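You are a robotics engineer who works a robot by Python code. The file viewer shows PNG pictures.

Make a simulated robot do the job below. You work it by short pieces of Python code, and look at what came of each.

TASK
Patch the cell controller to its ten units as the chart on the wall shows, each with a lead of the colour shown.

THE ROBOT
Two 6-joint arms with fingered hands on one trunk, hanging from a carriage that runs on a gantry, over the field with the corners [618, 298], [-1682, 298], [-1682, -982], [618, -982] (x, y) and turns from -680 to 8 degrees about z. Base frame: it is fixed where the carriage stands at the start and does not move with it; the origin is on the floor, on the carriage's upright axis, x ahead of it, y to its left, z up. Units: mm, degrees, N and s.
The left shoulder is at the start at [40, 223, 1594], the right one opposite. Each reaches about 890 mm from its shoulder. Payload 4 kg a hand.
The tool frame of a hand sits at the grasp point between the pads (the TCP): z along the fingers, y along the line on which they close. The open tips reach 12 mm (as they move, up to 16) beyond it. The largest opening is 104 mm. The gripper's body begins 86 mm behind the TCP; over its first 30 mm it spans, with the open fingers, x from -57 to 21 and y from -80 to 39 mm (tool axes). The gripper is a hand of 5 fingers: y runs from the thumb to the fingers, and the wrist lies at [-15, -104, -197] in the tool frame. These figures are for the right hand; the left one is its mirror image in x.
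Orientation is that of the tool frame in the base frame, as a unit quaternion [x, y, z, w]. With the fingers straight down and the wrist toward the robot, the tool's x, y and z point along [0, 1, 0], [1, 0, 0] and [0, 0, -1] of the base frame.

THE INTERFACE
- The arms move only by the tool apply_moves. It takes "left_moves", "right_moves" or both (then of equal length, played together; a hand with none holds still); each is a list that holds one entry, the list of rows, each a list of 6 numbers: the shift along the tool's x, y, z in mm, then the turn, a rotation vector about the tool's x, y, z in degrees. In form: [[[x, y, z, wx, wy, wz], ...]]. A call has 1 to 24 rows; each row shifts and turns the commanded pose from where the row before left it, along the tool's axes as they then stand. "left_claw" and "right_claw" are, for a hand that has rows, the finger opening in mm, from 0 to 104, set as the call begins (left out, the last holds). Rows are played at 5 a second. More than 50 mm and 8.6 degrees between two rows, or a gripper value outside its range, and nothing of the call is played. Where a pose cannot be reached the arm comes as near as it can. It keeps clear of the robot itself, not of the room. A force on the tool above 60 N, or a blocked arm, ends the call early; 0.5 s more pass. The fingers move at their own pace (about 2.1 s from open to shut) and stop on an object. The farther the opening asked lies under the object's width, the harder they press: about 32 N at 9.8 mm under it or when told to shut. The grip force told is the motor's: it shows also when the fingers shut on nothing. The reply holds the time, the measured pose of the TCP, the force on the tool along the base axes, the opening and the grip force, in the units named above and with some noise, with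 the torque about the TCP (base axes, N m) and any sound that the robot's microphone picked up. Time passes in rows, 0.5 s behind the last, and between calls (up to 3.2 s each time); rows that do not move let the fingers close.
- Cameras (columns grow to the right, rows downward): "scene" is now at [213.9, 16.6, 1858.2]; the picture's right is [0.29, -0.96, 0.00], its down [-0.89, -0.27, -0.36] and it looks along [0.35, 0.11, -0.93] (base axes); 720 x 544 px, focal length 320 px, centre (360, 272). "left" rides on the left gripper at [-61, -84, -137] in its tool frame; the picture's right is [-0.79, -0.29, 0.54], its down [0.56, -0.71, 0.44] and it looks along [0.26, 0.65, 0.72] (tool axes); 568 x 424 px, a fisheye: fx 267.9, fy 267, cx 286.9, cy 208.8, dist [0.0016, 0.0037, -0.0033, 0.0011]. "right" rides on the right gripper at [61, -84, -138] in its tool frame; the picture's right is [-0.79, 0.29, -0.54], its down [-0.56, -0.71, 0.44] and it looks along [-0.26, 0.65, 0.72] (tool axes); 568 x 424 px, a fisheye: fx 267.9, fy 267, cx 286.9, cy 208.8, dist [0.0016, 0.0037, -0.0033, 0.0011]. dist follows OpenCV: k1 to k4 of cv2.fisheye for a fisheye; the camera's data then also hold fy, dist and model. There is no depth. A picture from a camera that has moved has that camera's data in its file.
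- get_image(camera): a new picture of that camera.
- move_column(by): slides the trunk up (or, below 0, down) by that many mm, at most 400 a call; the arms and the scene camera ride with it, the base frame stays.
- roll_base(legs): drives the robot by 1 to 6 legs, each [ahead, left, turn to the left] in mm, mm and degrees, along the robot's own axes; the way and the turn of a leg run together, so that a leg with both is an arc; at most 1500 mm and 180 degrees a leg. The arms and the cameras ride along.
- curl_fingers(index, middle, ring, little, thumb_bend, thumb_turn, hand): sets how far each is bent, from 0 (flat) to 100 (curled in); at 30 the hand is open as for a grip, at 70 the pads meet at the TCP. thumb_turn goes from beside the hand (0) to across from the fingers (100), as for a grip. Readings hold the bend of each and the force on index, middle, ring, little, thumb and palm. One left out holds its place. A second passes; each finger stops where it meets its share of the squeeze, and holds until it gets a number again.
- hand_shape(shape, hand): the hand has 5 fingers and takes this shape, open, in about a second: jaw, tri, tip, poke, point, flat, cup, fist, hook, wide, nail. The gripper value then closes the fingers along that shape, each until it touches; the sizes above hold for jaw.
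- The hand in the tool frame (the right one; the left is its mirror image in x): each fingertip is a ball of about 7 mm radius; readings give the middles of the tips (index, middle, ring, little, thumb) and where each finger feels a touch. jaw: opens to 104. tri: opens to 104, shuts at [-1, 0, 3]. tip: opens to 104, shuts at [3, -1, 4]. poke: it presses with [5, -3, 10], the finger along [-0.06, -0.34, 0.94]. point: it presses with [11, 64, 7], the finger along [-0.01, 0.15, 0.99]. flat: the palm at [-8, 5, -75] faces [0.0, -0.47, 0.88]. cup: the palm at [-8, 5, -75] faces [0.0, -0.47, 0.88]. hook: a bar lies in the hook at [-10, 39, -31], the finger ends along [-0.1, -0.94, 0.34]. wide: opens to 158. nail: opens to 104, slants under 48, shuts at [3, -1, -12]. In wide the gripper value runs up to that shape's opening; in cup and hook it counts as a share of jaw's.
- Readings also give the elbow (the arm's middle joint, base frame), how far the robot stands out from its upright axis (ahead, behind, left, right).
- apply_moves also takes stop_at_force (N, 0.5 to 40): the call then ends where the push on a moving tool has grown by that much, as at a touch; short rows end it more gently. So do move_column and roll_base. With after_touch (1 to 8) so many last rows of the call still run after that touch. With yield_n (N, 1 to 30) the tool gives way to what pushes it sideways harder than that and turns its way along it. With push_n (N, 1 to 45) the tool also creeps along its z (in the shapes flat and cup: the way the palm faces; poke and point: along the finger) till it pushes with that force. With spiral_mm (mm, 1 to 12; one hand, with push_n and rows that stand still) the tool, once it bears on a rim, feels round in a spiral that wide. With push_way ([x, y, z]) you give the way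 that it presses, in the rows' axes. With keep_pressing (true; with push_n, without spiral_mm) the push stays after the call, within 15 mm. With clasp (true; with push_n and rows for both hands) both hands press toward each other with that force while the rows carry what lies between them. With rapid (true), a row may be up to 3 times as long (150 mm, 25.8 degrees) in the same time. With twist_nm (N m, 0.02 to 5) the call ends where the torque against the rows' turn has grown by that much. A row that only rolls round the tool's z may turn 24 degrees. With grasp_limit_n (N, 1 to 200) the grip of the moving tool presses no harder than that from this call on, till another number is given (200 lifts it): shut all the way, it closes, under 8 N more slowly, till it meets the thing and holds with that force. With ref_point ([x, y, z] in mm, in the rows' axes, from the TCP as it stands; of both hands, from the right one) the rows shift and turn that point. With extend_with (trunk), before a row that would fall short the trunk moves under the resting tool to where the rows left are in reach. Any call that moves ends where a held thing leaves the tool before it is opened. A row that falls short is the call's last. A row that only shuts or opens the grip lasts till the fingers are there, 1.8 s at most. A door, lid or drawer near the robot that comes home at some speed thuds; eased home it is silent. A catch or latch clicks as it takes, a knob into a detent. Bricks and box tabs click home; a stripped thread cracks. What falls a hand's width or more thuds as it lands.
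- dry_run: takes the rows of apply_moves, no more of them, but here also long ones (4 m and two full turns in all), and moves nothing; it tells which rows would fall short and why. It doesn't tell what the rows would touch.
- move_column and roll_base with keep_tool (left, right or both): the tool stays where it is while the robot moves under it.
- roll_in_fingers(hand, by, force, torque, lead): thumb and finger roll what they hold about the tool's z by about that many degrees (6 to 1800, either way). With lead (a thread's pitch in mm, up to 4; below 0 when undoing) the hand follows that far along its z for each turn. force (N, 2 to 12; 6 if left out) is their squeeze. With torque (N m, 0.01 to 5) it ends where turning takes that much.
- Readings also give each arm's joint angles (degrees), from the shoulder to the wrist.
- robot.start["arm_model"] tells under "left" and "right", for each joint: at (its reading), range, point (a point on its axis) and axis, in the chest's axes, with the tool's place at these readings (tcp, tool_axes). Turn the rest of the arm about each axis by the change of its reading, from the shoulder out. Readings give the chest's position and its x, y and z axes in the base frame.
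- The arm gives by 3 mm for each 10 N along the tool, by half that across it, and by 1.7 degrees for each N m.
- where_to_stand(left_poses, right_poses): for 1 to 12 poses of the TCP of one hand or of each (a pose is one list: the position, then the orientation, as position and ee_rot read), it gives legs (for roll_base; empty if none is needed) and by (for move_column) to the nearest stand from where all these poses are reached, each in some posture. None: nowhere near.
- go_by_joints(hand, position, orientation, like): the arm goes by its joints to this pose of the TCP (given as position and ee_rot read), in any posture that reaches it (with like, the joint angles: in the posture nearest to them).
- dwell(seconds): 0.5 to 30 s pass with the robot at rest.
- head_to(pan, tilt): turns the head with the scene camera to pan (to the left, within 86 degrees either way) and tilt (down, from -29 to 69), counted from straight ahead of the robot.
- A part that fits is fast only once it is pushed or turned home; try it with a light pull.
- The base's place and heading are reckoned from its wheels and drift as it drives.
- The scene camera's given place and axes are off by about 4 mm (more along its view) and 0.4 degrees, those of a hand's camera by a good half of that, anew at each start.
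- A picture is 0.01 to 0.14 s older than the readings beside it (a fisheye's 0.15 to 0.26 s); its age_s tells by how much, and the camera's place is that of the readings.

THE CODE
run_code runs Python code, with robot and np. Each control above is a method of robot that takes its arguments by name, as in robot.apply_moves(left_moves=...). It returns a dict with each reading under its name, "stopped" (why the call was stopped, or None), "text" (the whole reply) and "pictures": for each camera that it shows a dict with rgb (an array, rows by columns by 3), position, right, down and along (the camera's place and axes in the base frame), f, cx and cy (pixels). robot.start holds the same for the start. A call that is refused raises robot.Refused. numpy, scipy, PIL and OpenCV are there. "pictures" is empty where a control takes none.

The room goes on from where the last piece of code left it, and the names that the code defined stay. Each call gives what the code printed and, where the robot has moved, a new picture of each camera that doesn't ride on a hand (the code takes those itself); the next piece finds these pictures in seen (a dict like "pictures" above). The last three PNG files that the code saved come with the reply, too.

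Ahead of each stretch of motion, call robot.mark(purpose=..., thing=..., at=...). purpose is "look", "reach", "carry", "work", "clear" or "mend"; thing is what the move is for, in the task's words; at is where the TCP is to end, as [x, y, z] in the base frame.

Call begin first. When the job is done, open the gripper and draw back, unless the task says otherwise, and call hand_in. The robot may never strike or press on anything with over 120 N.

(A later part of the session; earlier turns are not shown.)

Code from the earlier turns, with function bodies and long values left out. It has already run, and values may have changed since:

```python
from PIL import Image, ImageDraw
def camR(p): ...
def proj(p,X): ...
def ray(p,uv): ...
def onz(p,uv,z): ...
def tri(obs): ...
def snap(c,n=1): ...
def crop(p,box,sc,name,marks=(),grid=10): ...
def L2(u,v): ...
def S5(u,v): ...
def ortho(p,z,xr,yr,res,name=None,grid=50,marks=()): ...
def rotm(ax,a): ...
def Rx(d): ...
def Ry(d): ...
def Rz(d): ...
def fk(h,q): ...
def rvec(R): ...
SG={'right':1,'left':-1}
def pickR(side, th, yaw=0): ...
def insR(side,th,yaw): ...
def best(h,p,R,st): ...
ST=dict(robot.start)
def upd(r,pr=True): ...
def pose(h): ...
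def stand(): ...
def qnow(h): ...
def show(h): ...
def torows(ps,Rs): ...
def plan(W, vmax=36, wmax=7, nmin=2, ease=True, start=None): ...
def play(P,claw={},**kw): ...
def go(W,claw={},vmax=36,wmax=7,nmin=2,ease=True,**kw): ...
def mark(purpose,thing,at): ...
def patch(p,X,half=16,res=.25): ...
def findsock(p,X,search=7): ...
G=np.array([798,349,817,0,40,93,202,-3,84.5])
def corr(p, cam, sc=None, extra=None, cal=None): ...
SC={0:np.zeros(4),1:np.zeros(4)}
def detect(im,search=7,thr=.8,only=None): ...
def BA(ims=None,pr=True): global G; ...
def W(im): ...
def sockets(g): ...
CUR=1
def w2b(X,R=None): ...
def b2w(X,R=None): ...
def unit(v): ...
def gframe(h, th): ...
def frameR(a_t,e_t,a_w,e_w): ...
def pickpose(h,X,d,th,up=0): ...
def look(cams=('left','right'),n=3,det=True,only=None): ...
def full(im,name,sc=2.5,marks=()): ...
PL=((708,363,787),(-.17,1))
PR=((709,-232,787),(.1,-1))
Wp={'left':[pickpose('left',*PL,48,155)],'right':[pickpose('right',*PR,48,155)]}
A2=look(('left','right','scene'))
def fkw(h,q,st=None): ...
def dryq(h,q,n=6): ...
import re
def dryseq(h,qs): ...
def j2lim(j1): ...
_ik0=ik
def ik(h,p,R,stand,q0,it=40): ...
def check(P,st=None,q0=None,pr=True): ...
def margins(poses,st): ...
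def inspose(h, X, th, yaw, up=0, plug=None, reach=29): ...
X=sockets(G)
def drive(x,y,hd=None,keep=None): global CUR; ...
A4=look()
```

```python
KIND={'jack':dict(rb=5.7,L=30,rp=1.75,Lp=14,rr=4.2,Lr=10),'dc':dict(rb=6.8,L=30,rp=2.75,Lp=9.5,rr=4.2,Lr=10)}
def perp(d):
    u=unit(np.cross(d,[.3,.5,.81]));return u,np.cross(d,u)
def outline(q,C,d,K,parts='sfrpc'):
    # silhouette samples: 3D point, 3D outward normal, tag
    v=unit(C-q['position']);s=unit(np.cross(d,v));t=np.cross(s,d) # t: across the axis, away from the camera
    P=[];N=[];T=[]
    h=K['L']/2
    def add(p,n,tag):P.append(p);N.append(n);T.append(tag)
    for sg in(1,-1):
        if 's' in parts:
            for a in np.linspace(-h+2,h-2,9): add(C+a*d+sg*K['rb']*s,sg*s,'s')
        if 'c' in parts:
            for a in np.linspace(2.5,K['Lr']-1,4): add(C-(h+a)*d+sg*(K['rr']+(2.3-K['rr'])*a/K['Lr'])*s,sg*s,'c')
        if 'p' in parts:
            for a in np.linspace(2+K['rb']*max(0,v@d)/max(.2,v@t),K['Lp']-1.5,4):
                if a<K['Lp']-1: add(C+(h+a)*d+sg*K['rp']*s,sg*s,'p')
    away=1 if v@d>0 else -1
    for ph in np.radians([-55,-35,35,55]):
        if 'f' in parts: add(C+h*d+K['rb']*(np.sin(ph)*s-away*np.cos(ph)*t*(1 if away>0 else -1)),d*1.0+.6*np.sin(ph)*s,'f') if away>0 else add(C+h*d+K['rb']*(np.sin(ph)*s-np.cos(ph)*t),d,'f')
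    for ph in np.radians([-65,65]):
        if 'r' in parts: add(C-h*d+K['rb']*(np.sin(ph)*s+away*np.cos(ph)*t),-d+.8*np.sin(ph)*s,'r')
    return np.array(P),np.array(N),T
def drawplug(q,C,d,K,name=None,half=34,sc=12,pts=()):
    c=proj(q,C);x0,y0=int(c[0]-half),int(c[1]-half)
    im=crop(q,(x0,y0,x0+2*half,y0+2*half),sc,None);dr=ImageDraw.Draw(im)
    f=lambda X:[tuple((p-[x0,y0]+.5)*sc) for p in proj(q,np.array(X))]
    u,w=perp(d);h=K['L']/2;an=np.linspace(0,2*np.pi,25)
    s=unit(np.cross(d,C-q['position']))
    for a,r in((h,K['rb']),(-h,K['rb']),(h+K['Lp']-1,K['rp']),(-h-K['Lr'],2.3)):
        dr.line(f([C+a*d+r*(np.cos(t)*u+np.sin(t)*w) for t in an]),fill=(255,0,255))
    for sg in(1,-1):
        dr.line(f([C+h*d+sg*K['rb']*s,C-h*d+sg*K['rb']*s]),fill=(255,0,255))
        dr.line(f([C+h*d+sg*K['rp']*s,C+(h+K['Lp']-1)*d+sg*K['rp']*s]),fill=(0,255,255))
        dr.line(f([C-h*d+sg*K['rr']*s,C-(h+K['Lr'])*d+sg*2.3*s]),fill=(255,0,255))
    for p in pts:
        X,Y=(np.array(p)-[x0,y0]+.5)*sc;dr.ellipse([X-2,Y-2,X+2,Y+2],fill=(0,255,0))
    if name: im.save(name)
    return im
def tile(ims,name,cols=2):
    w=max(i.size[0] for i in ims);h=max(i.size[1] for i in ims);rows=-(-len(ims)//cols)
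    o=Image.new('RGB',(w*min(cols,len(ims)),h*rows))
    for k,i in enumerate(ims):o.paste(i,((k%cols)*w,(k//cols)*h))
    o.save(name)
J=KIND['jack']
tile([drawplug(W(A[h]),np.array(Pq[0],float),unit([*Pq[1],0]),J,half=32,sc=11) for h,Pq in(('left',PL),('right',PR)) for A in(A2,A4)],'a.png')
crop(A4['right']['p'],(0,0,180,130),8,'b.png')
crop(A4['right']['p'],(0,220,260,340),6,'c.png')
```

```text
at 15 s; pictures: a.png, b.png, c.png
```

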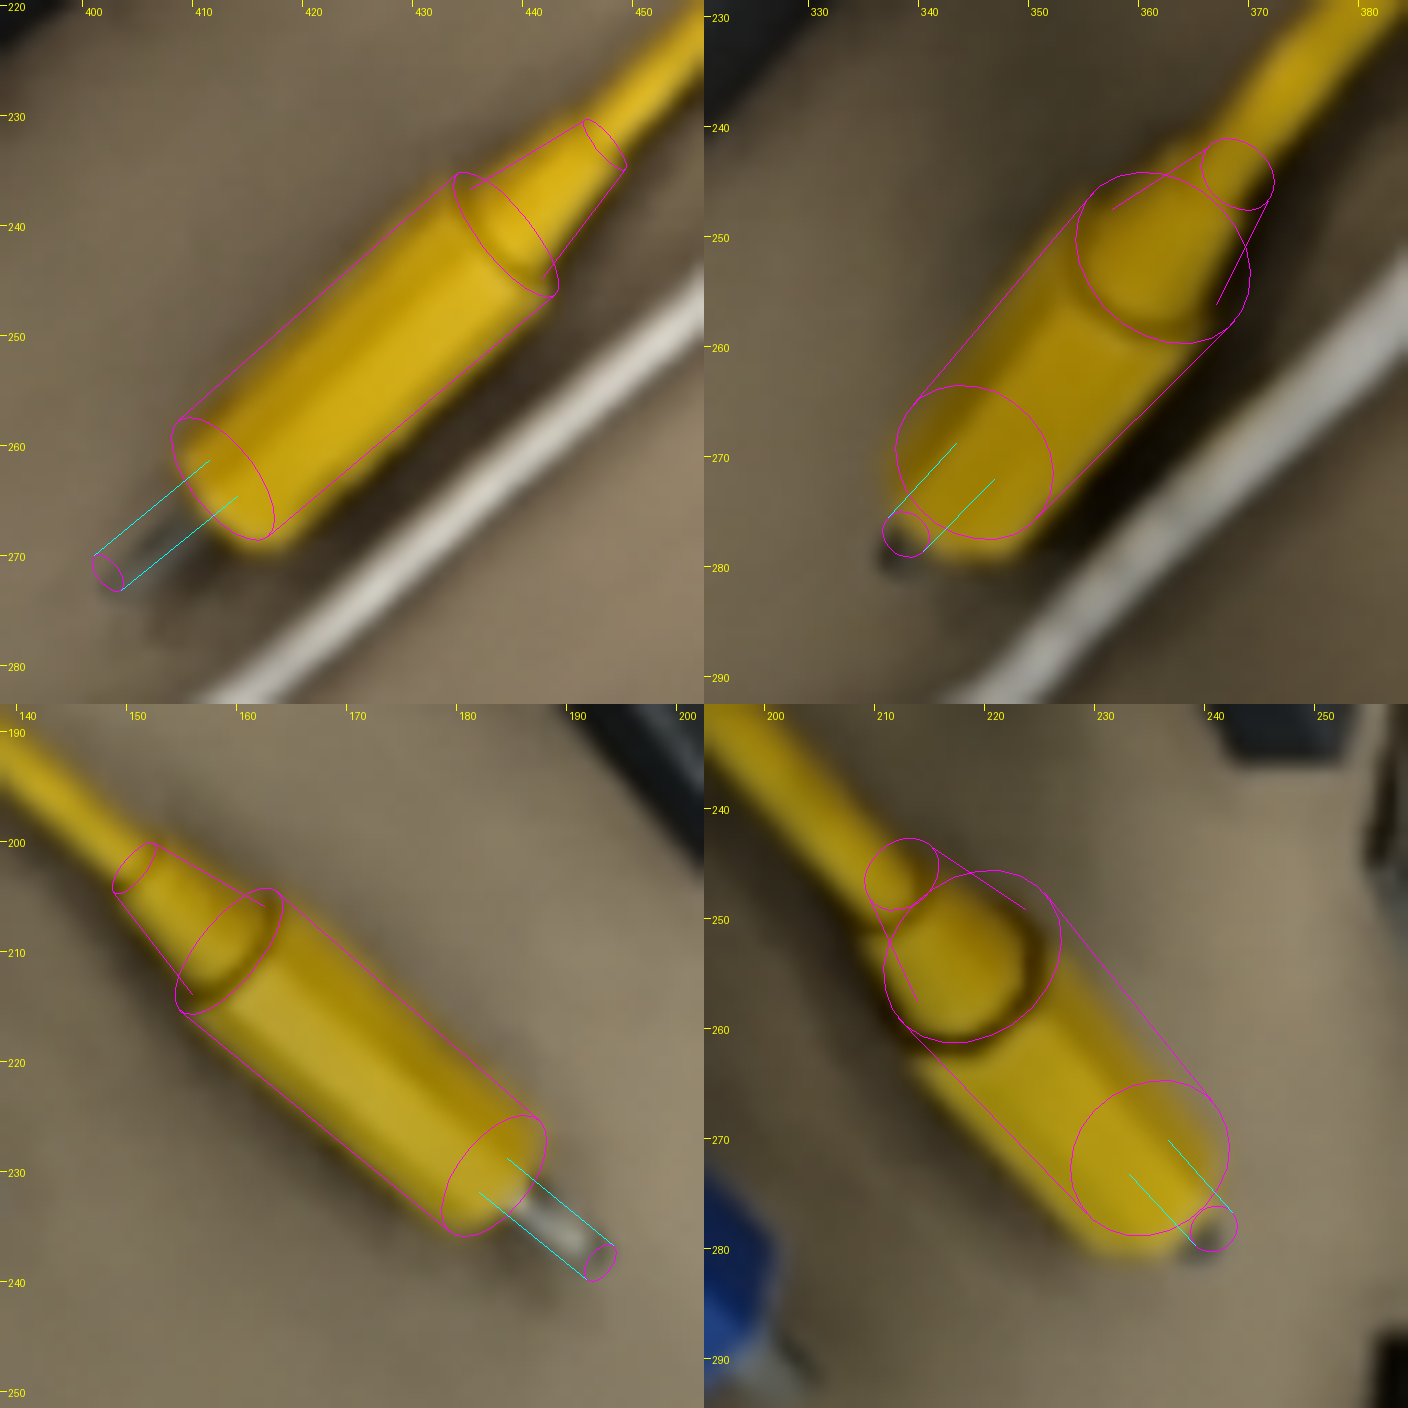

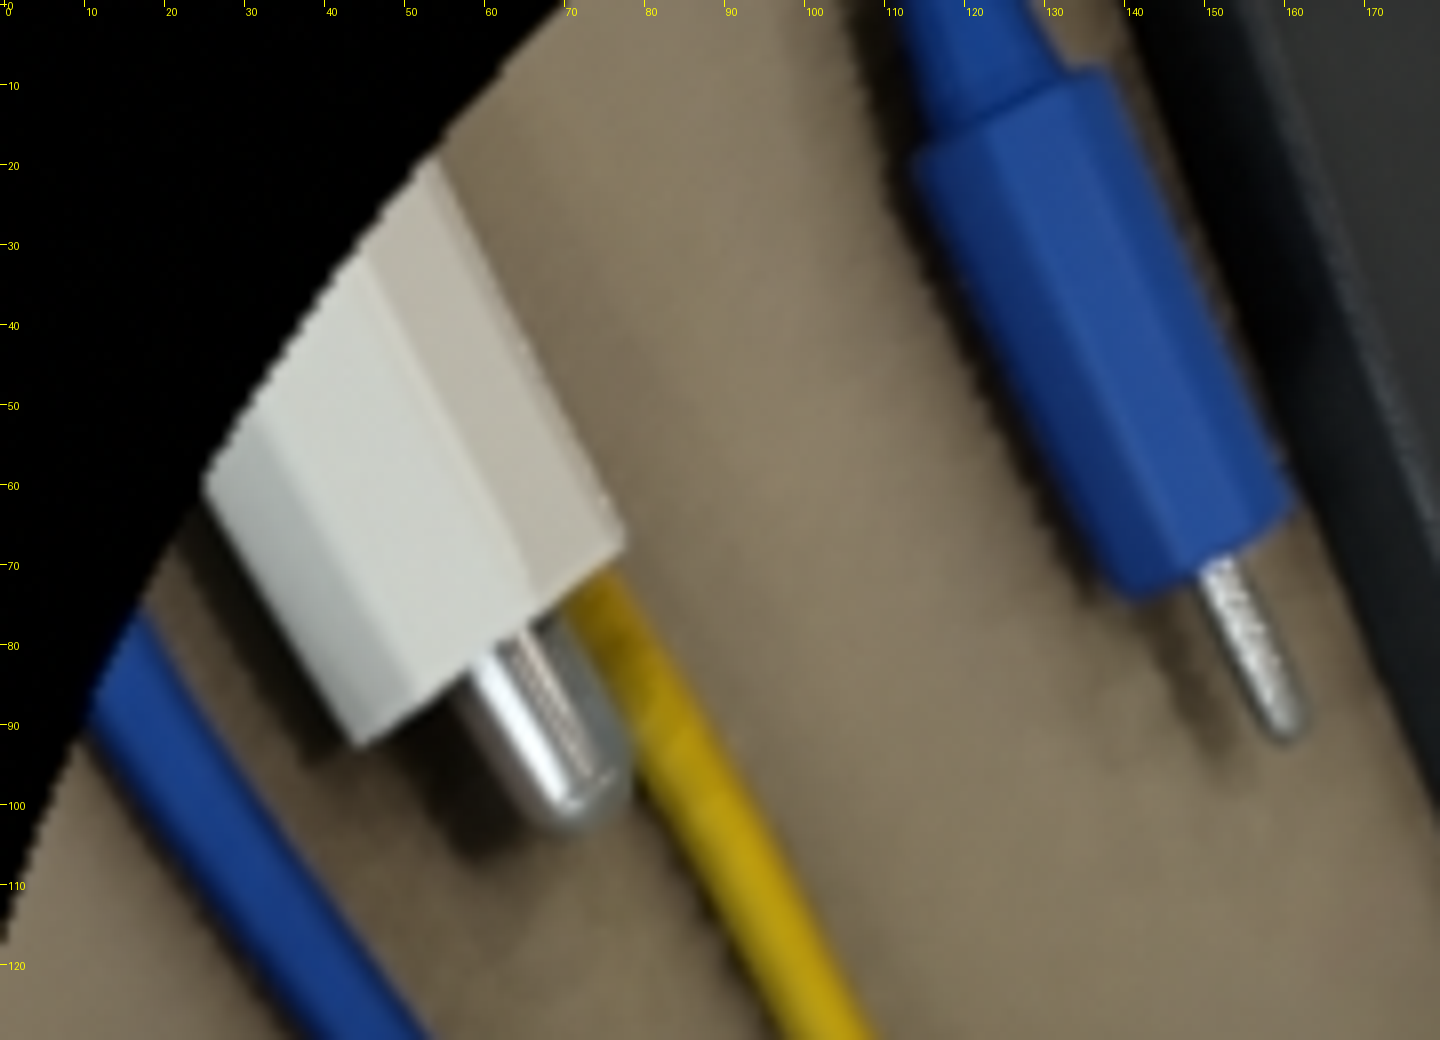

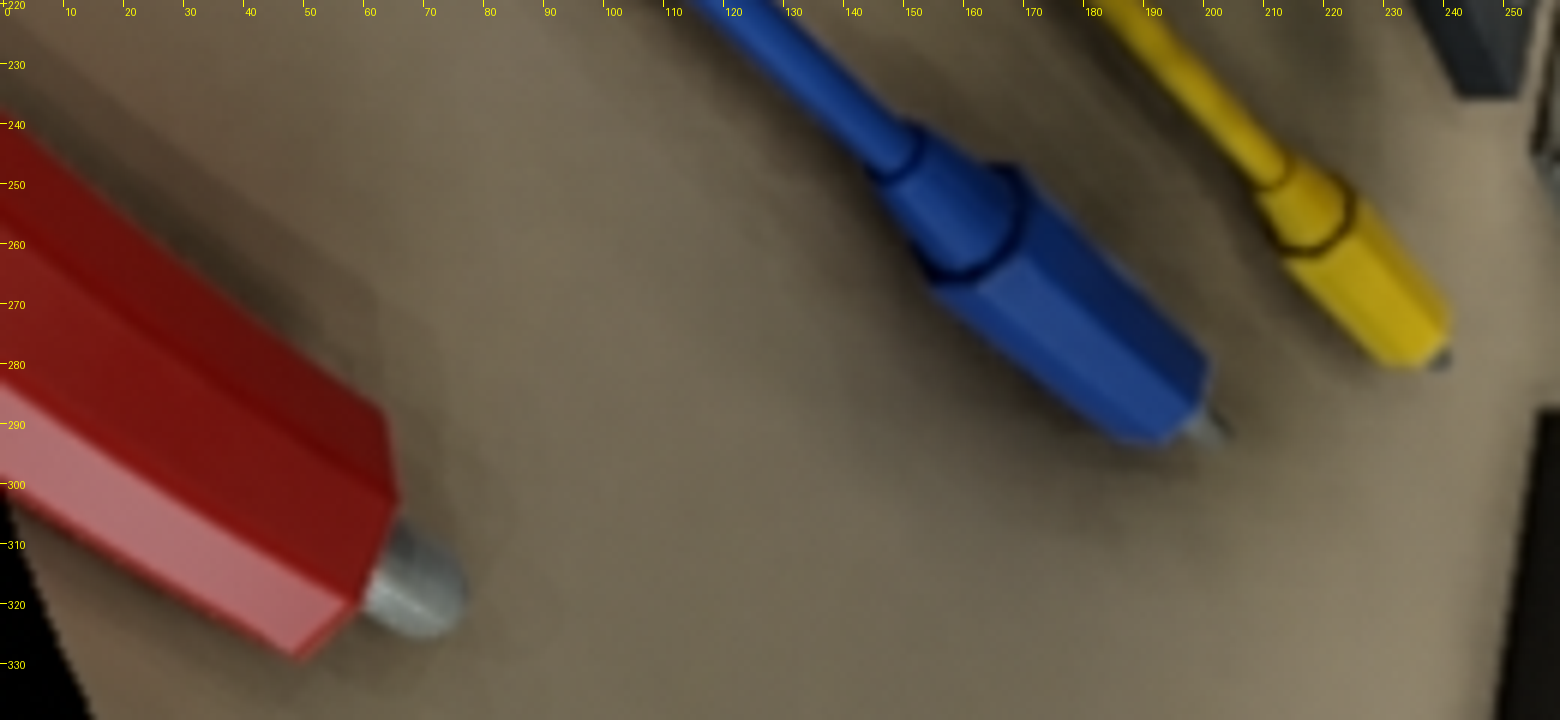

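```python
def tipsw(h):
    p,R=b2w(*pose(h));t=np.array(ST[h+'_fingertips']);return (R@t[[0,4]].T).T+p
def tipimg(im,h,half=45,sc=8):
    q=W(im);p,R=b2w(*im['tool'][h]);T=(R@im['tips'][h][[0,4]].T).T+p
    c=proj(q,T.mean(0));x0,y0=int(c[0]-half),int(c[1]-half)
    I=crop(q,(x0,y0,x0+2*half,y0+2*half),sc,None);d=ImageDraw.Draw(I)
    for t in T:
        u,w=perp(unit(t-q['position']));pts=proj(q,np.array([t+7*(np.cos(a)*u+np.sin(a)*w) for a in np.linspace(0,6.29,30)]))
        d.line([tuple((x-[x0,y0]+.5)*sc) for x in pts],fill=(0,255,0))
    return I
def rel(h,dw,n=1,still=0):
    R=pose(h)[1];d=R.T@np.array(dw,float)/n
    return [[float(d[0]),float(d[1]),float(d[2]),0,0,0]]*n+[[0,0,0,0,0,0]]*still
PR=((708.5,-232,787),(.1,-1))
mark('reach','yellow lead',pickpose('right',*PR,46,0)[0])
PL0=((712.5,396,787),(-.17,1))
go({'right':[pickpose('right',*PR,46,5)],'left':[pickpose('left',*PL0,46,8)]},vmax=15)
print(tipsw('right'),tipsw('left'))
upd(robot.apply_moves(right_moves=[rel('right',(0,0,-8),10)],stop_at_force=2))
show('right');print(tipsw('right'))
A5=look(det=False)
tile([tipimg(A5['left'],'left',60,6),tipimg(A5['right'],'right',60,6)],'a.png')
```

```text
chk right rows 6 err 0.0 margin 2.3 dq 2 minq6 42 [ 15.32  -7.5   47.56 -88.86 -42.2   52.78]
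 chk left rows 6 err 0.0 margin 3.7 dq 2 minq6 54 [ 25.    -5.44  34.05 -84.86 -54.35  61.02]
t 16.7 stopped None left joints allow a turn about the tool's z of: [100.0, -20.0] | right joints allow a turn about the tool's z of: [40.0, -110.0]
[[ 727.4  -231.1   793.64]
 [ 688.77 -232.66  791.53]] [[731.17 400.63 795.33]
 [693.37 393.52 793.25]]
t 18.1 stopped stopped in row 5 (right hand): the force on the tool changed by as much as was asked; the commanded pose now lies on the row's line, as far along as the tool got right joints allow a turn about the tool's z of: [40.0, -110.0] | stopped in row 5 (right hand): the force on the tool changed by as much as was asked; the commanded pose now lies on the row's line, as far along as the tool got
right p [706.9, -233.2, 795.9] F [0.2, -0.6, 2.2] w 23.1 gf 0.1 ff [0.0, 0.0, 0.0, 0.0, 1.1, 0.1] q [ 15.4  -7.3  46.9 -89.8 -42.1  54.2]
[[ 728.13 -232.63  791.89]
 [ 689.59 -234.98  789.94]]
at 18 s; pictures: scene, a.png
```

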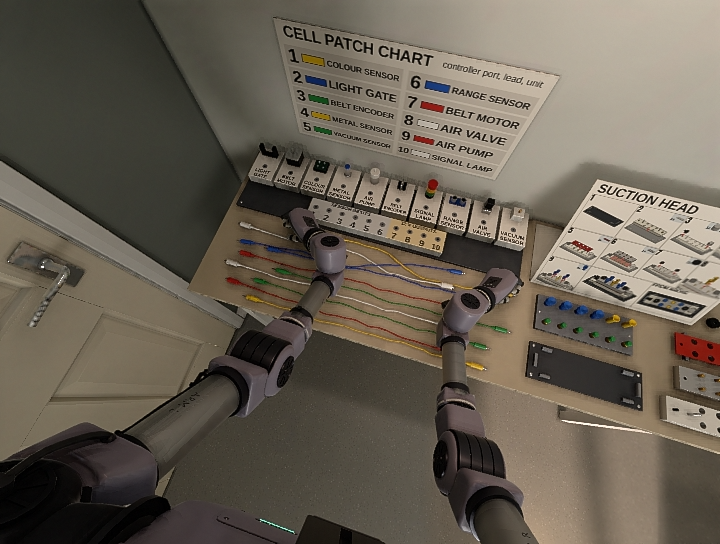

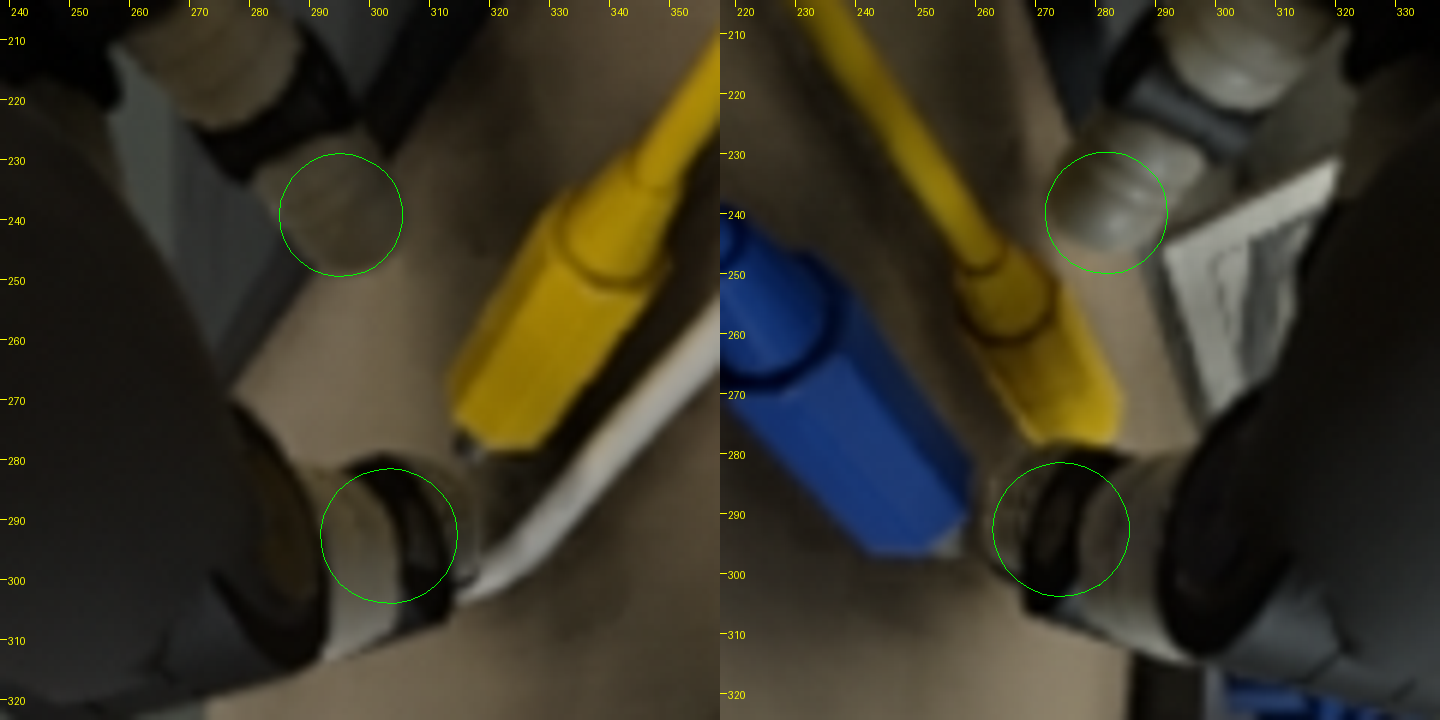

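```python
def pickpose(h,X,d,th,up=0,roll=5):
    c,a,e=gframe(h,th);d=unit([d[0],d[1],0]);ew=SG[h]*np.cross([0,0,1.],d)
    ew=ew*np.cos(np.radians(roll))-np.array([0,0,np.sin(np.radians(roll))])
    R=frameR(a,e,d,ew);return w2b(np.array(X,float)+[0,0,up]-R@c,R)
PR=((708.5,-232,788.6),(.1,-1));PL0=((712.5,396,788.6),(-.17,1))
go({'right':[pickpose('right',*PR,46,0.8)],'left':[pickpose('left',*PL0,46,2.5)]},vmax=15,wmax=3)
print(tipsw('right'),tipsw('left'));show('right');show('left')
upd(robot.apply_moves(left_moves=[rel('left',(0,0,-5),8)],stop_at_force=1.5))
show('left');print(tipsw('left'))
A6=look(det=False)
tile([tipimg(A6['left'],'left',60,6),tipimg(A6['right'],'right',60,6)],'a.png')
```

```text
chk right rows 4 err 0.0 margin 3.4 dq 3 minq6 42 [ 17.26  -8.2   46.16 -83.42 -43.96  44.91]
 chk left rows 4 err 0.0 margin 3.1 dq 2 minq6 54 [ 27.4   -5.6   31.39 -80.41 -55.02  55.44]
t 19.6 stopped None left joints allow a turn about the tool's z of: [90.0, -10.0] | right joints allow a turn about the tool's z of: [30.0, -100.0]
[[ 727.28 -229.17  789.21]
 [ 688.64 -230.83  790.95]] [[730.8  398.79 791.52]
 [692.95 391.78 792.91]]
right p [706.5, -229.7, 795.0] F [-0.5, -0.3, -0.1] w 21.7 gf 0.0 ff [0.0, 0.0, 0.0, 0.0, 0.1, 0.0] q [ 17.1  -8.4  46.3 -83.6 -44.1  44.9]
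left p [711.2, 395.1, 796.7] F [-2.3, 0.3, 2.4] w 23.2 gf 0.0 ff [2.5, 0.0, 0.1, 0.1, 0.0, 0.1] q [ 27.1  -5.6  31.9 -80.3 -54.8  55.3]
t 20.9 stopped stopped in row 4 (left hand): the force on the tool changed by as much as was asked; the commanded pose now lies on the row's line, as far along as the tool got left joints allow a turn about the tool's z of: [90.0, -10.0] | stopped in row 4 (left hand): the force on the tool changed by as much as was asked; the commanded pose now lies on the row's line, as far along as the tool got
left p [711.6, 395.8, 796.2] F [-2.1, 0.1, 2.4] w 24.7 gf 0.0 ff [2.3, 0.1, 0.0, 0.1, 0.0, 0.0] q [ 27.   -5.6  32.  -80.3 -54.7  55.3]
[[731.2  399.49 791.02]
 [693.35 392.48 792.41]]
at 21 s; pictures: scene, a.png
```

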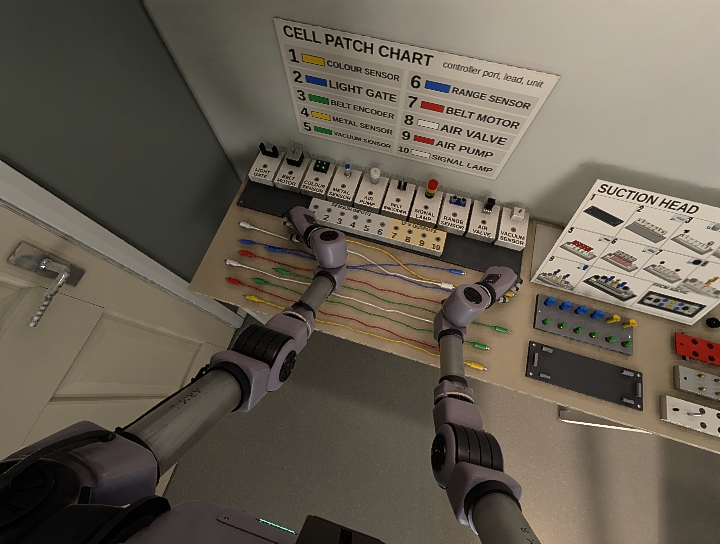

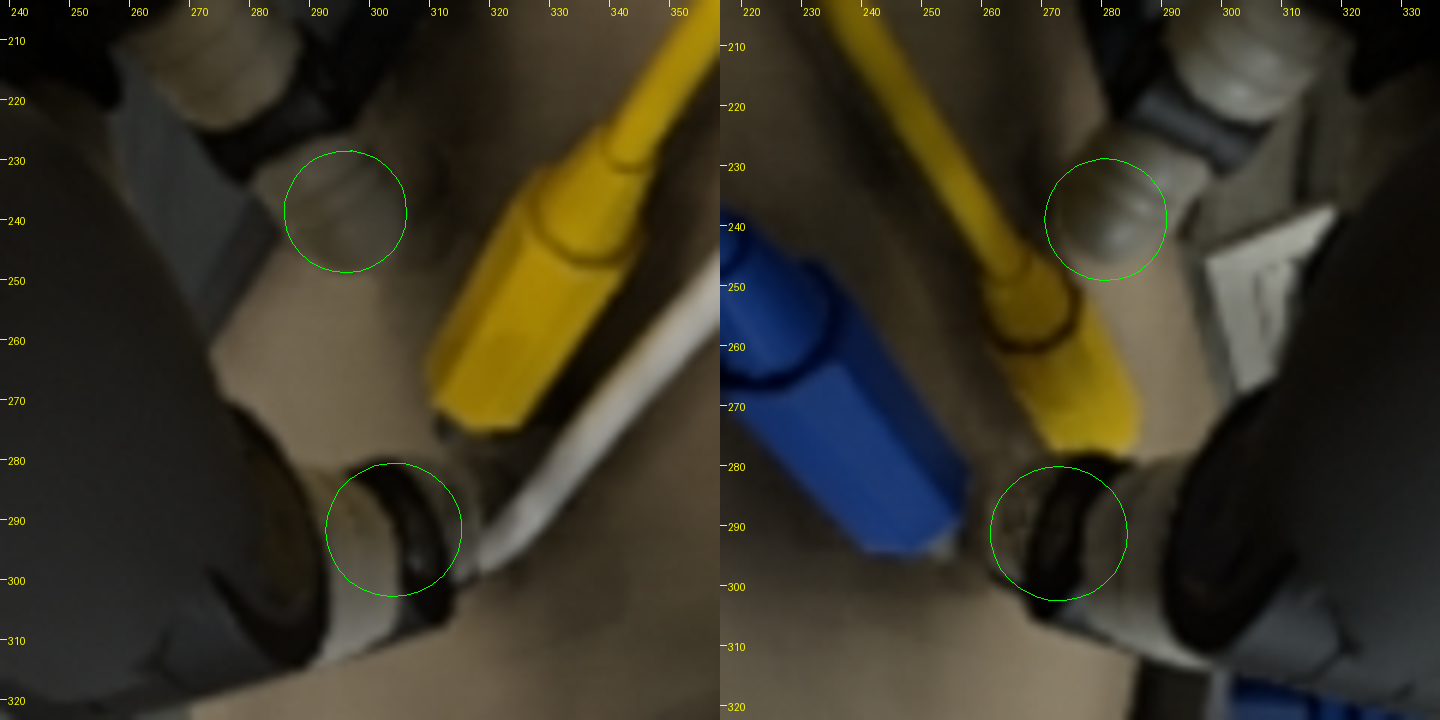

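```python
wl=W(A6['left'])
print([onz(wl,uv,782) for uv in[(320,295),(330,283),(340,269),(350,256)]])
dl=(-.17,1)
mark('reach','yellow lead',pickpose('left',(702.5,362,788.6),dl,46,0,3)[0])
go({'left':[pickpose('left',(716.5,411,792.5),dl,46,0,0),pickpose('left',(716.5,412,790.3),dl,46,0,0)]},vmax=5,wmax=2,stop_at_force=4)
show('left');print(tipsw('left'))
```

```text
[array([690.47, 393.63, 782.  ]), array([694.48, 374.61, 782.  ]), array([698.67, 358.41, 782.  ]), array([701.63, 344.87, 782.  ])]
 chk left rows 6 err 0.0 margin 3.0 dq 2 minq6 53 [ 26.47  -3.77  30.9  -85.01 -52.86  62.95]
t 22.9 stopped stopped in row 6 (left hand): the force on the tool changed by as much as was asked; the commanded pose now lies on the row's line, as far along as the tool got left joints allow a turn about the tool's z of: [100.0, -10.0] | stopped in row 6 (left hand): the force on the tool changed by as much as was asked; the commanded pose now lies on the row's line, as far along as the tool got
left p [714.0, 409.4, 797.1] F [-0.8, 0.6, 1.5] w 23.0 gf 0.0 ff [0.0, 0.0, 0.1, 0.0, 0.0, 0.0] q [ 26.4  -4.   31.2 -84.9 -53.4  62.4]
[[733.91 413.33 793.46]
 [696.59 405.61 792.22]]
at 23 s; pictures: scene
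```

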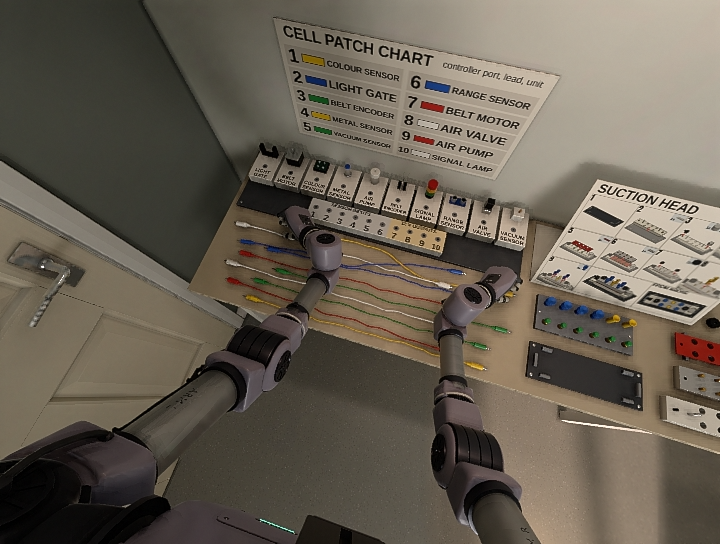

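```python
print(ST['left_ft_torque'],ST['left_force'])
A7=look(('left','scene'),det=False)
full(A7['left'],'a.png')
crop(A7['scene']['p'],(250,180,370,290),11,'b.png')
p,R=b2w(*pose('left'))
for Xw in[(755,364,820),(755,340,820),(755,320,820),(749,380,788)]: print(Xw,R.T@(np.array(Xw)-p))
wl=W(A4['left']);w2=W(A2['left'])
print(tri([(wl,(301,197)),(w2,(383,194))]),tri([(wl,(338,199)),(w2,(402,201))]))
```

```text
[0.0, 0.0, -0.04] [-0.8, 0.6, 1.5]
(755, 364, 820) [-26.76  27.5  -51.88]
(755, 340, 820) [-41.72  20.05 -69.11]
(755, 320, 820) [-54.19  13.85 -83.46]
(749, 380, 788) [-36.81  20.35 -17.77]
(array([755.04, 360.91, 822.43]), [array([-0.1, -0.3]), array([0.1, 0.3])]) (array([757.39, 363.32, 792.85]), [array([-0.2, -0.5]), array([0.1, 0.5])])
at 23 s; pictures: a.png, b.png
```

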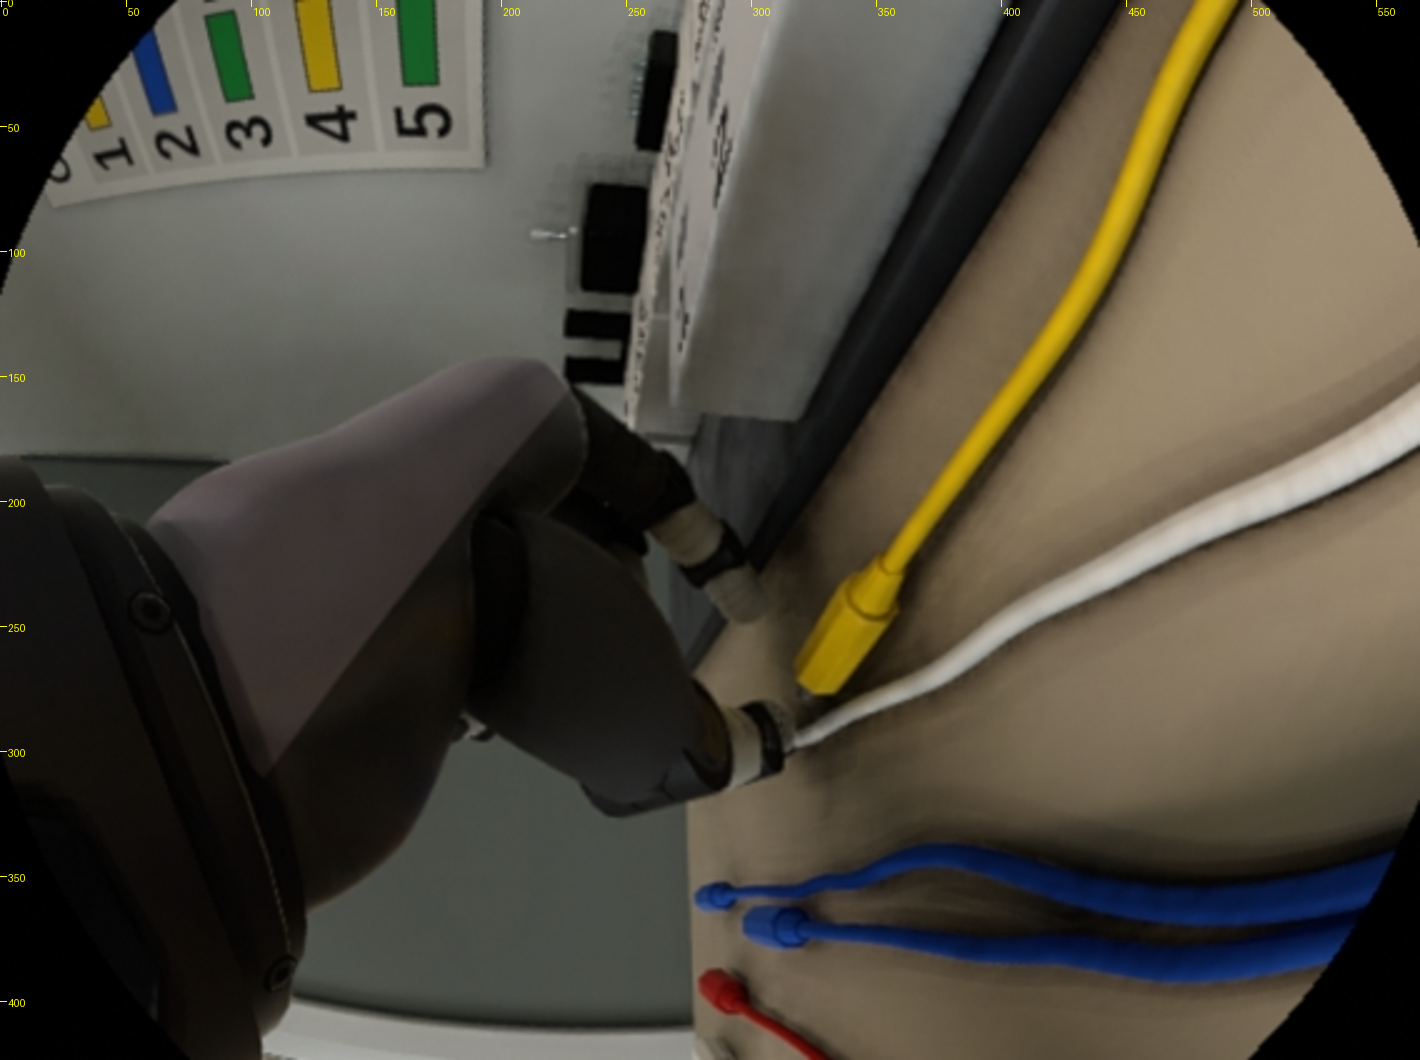

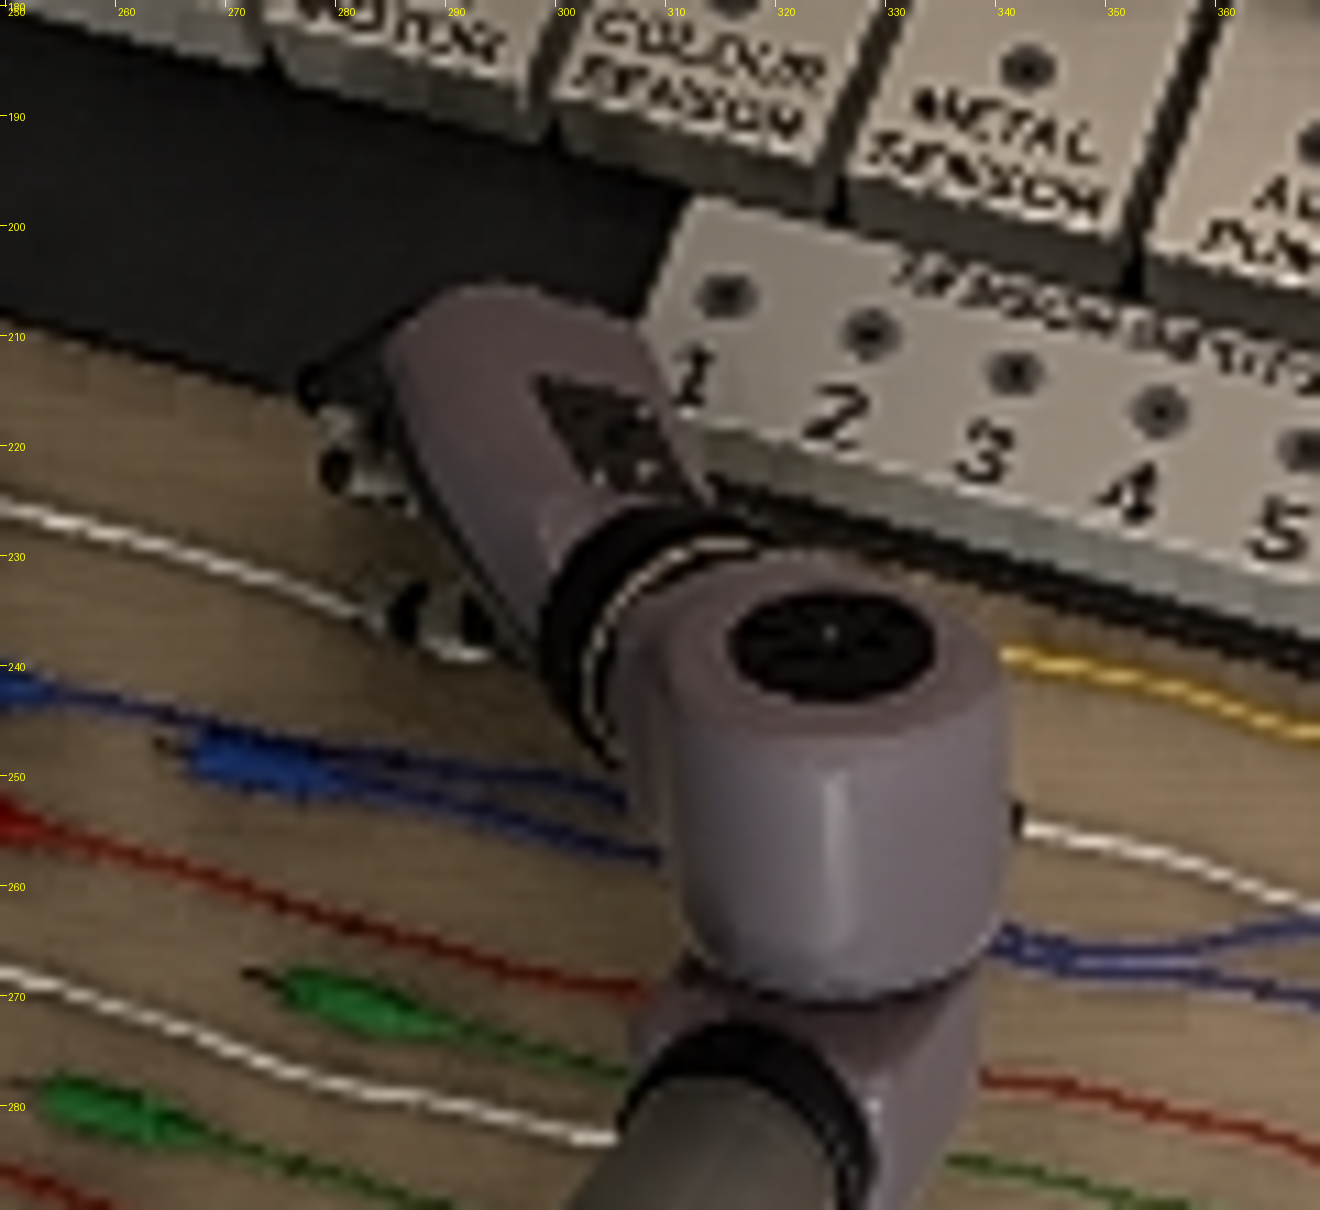

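```python
go({'left':[pickpose('left',(712.8,408,792.3),dl,46,0,0),pickpose('left',(712.8,407,790.2),dl,46,0,0)]},claw={'left':18},vmax=2,wmax=2,nmin=4)
show('left');print(tipsw('left'))
go({'left':[pickpose('left',(703,392,789.8),dl,46,0,1),pickpose('left',(704.5,362,789.3),dl,46,0,3)]},claw={'left':22},vmax=6,wmax=2,stop_at_force=5)
show('left');print(tipsw('left'))
A8=look(det=False)
tile([tipimg(A8['left'],'left',60,6),tipimg(A8['right'],'right',60,6)],'a.png')
```

```text
chk left rows 5 err 0.0 margin 3.4 dq 1 minq6 53 [ 25.47  -4.3   32.47 -84.95 -53.32  62.28]
t 24.2 stopped None left joints allow a turn about the tool's z of: [100.0, -10.0]
left p [712.9, 407.8, 796.2] F [-0.2, -0.4, 3.1] w 17.9 gf 0.0 ff [0.0, 0.0, 0.0, 0.1, 0.0, 0.0] q [ 26.   -4.2  31.5 -85.2 -53.5  62.6]
[[730.89 411.25 791.7 ]
 [697.66 405.11 791.05]]
 chk left rows 11 err 0.0 margin 3.4 dq 1 minq6 54 [ 25.49  -8.63  32.58 -84.69 -57.15  58.99]
t 26.0 stopped stopped in row 6 (left hand): the force on the tool changed by as much as was asked; the commanded pose now lies on the row's line, as far along as the tool got left joints allow a turn about the tool's z of: [100.0, -20.0] | stopped in row 6 (left hand): the force on the tool changed by as much as was asked; the commanded pose now lies on the row's line, as far along as the tool got
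left p [702.6, 394.3, 799.0] F [1.6, -1.0, 5.4] w 23.0 gf 0.1 ff [0.2, 0.0, 0.1, 0.0, 0.0, 0.1] q [ 23.1  -5.8  36.7 -84.3 -54.6  59.2]
[[722.41 398.24 794.98]
 [683.82 388.43 791.72]]
at 26 s; pictures: scene, a.png
```

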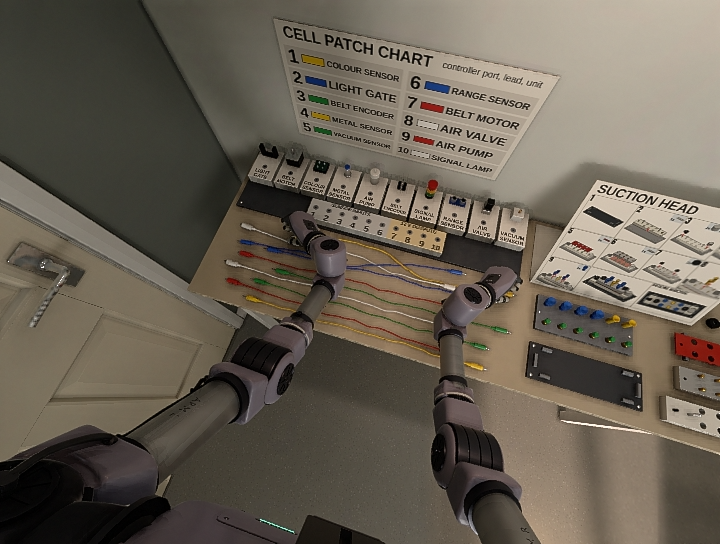

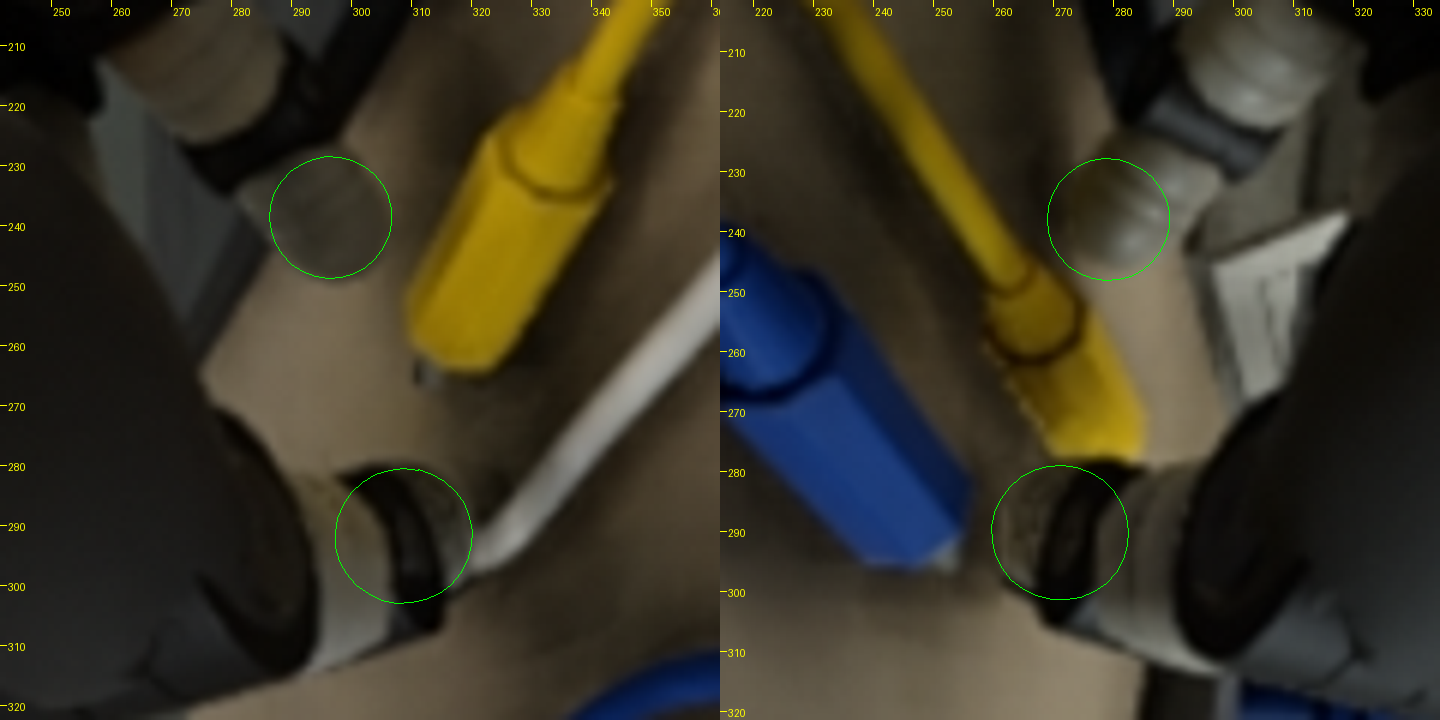

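```python
print(ST['left_ft_torque'],ST['left_force'],ST['left_fingertips'])
r=upd(robot.dwell(seconds=0.5));print(r['text'])
wl=W(A8['left']);print('cam',wl['position'],W(A8['right'])['position'])
print([onz(wl,uv,782) for uv in[(322,295),(330,284),(340,272),(350,260)]])
A9=look(('left','scene'),det=False)
full(A9['left'],'a.png')
crop(A9['scene']['p'],(250,180,370,290),11,'b.png')
```

```text
[-0.04, 0.06, 0.01] [1.6, -1.0, 5.4] [[-6.8, 17.7, 4.0], [10.5, -3.3, -46.5], [25.9, -7.0, -54.4], [41.7, -9.9, -61.1], [-1.7, -21.9, 2.6]]
t 26.5 stopped None 
time_s: 26.5
left_position: [703.0, 392.0, 798.0]
left_ee_rot: [0.51, 0.766, 0.297, -0.255]
left_force: [1.0, -1.2, 5.5]
left_mean force: [1.24, -1.54, 5.84]
left_ft_torque: [-0.07, 0.07, 0.06]
left_gripper_width: 21.6
left_grip_force: 0.0
left_shape: tip
left_bend: [61.0, 93.0, 95.0, 96.0, 62.0, 100.0]
left_finger forces: [0.0, 0.0, 0.1, 0.0, 0.1, 0.1]
left_fingertips: [[-6.8, 17.7, 4.0], [10.5, -3.3, -46.5], [25.9, -7.0, -54.4], [41.7, -9.9, -61.1], [-1.5, -21.0, 2.7]]
left_joint angles: [23.1, -5.9, 0.0, 36.7, -84.3, -54.6, 59.2]
left_elbow: [335.3, 245.8, 1053.3]
right_position: [706.8, -230.3, 794.3]
right_ee_rot: [0.684, 0.617, -0.241, 0.306]
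right_force: [0.8, 0.4, 0.3]
right_mean force: [0.11, -0.18, -0.25]
right_ft_torque: [-0.03, 0.0, -0.01]
right_gripper_width: 21.7
right_grip_force: 0.0
right_shape: tip
right_bend: [61.0, 93.0, 95.0, 96.0, 62.0, 100.0]
right_finger forces: [0.0, 0.0, 0.0, 0.0, 0.0, 0.0]
right_fingertips: [[6.8, 18.1, 4.6], [-9.9, -3.8, -47.1], [-25.9, -6.8, -55.6], [-41.7, -10.2, -62.2], [-0.3, -19.9, 2.6]]
right_joint angles: [17.1, -8.4, 0.0, 46.3, -83.7, -44.0, 44.9]
right_elbow: [300.5, -115.2, 1037.6]
trunk travel left (down, up): [-528.0, 272.0]
robot x, y, heading: [130.8, 56.2, 0.2]
stands out: [621.0, 94.0, 350.0, 304.0]
chest position: [131.7, 58.3, 1354.1]
chest axes: [[1.0, 0.0, 0.0005], [0.0, 1.0, -0.0001], [-0.0005, 0.0001, 1.0]]
head pan, tilt: [17.1, 68.8]
cam [659.05 230.38 837.95] [625.6  -84.34 837.1 ]
[array([682.09, 392.33, 782.  ]), array([686.22, 376.57, 782.  ]), array([689.52, 360.13, 782.  ]), array([692.18, 346.23, 782.  ])]
at 27 s; pictures: scene, a.png, b.png
```

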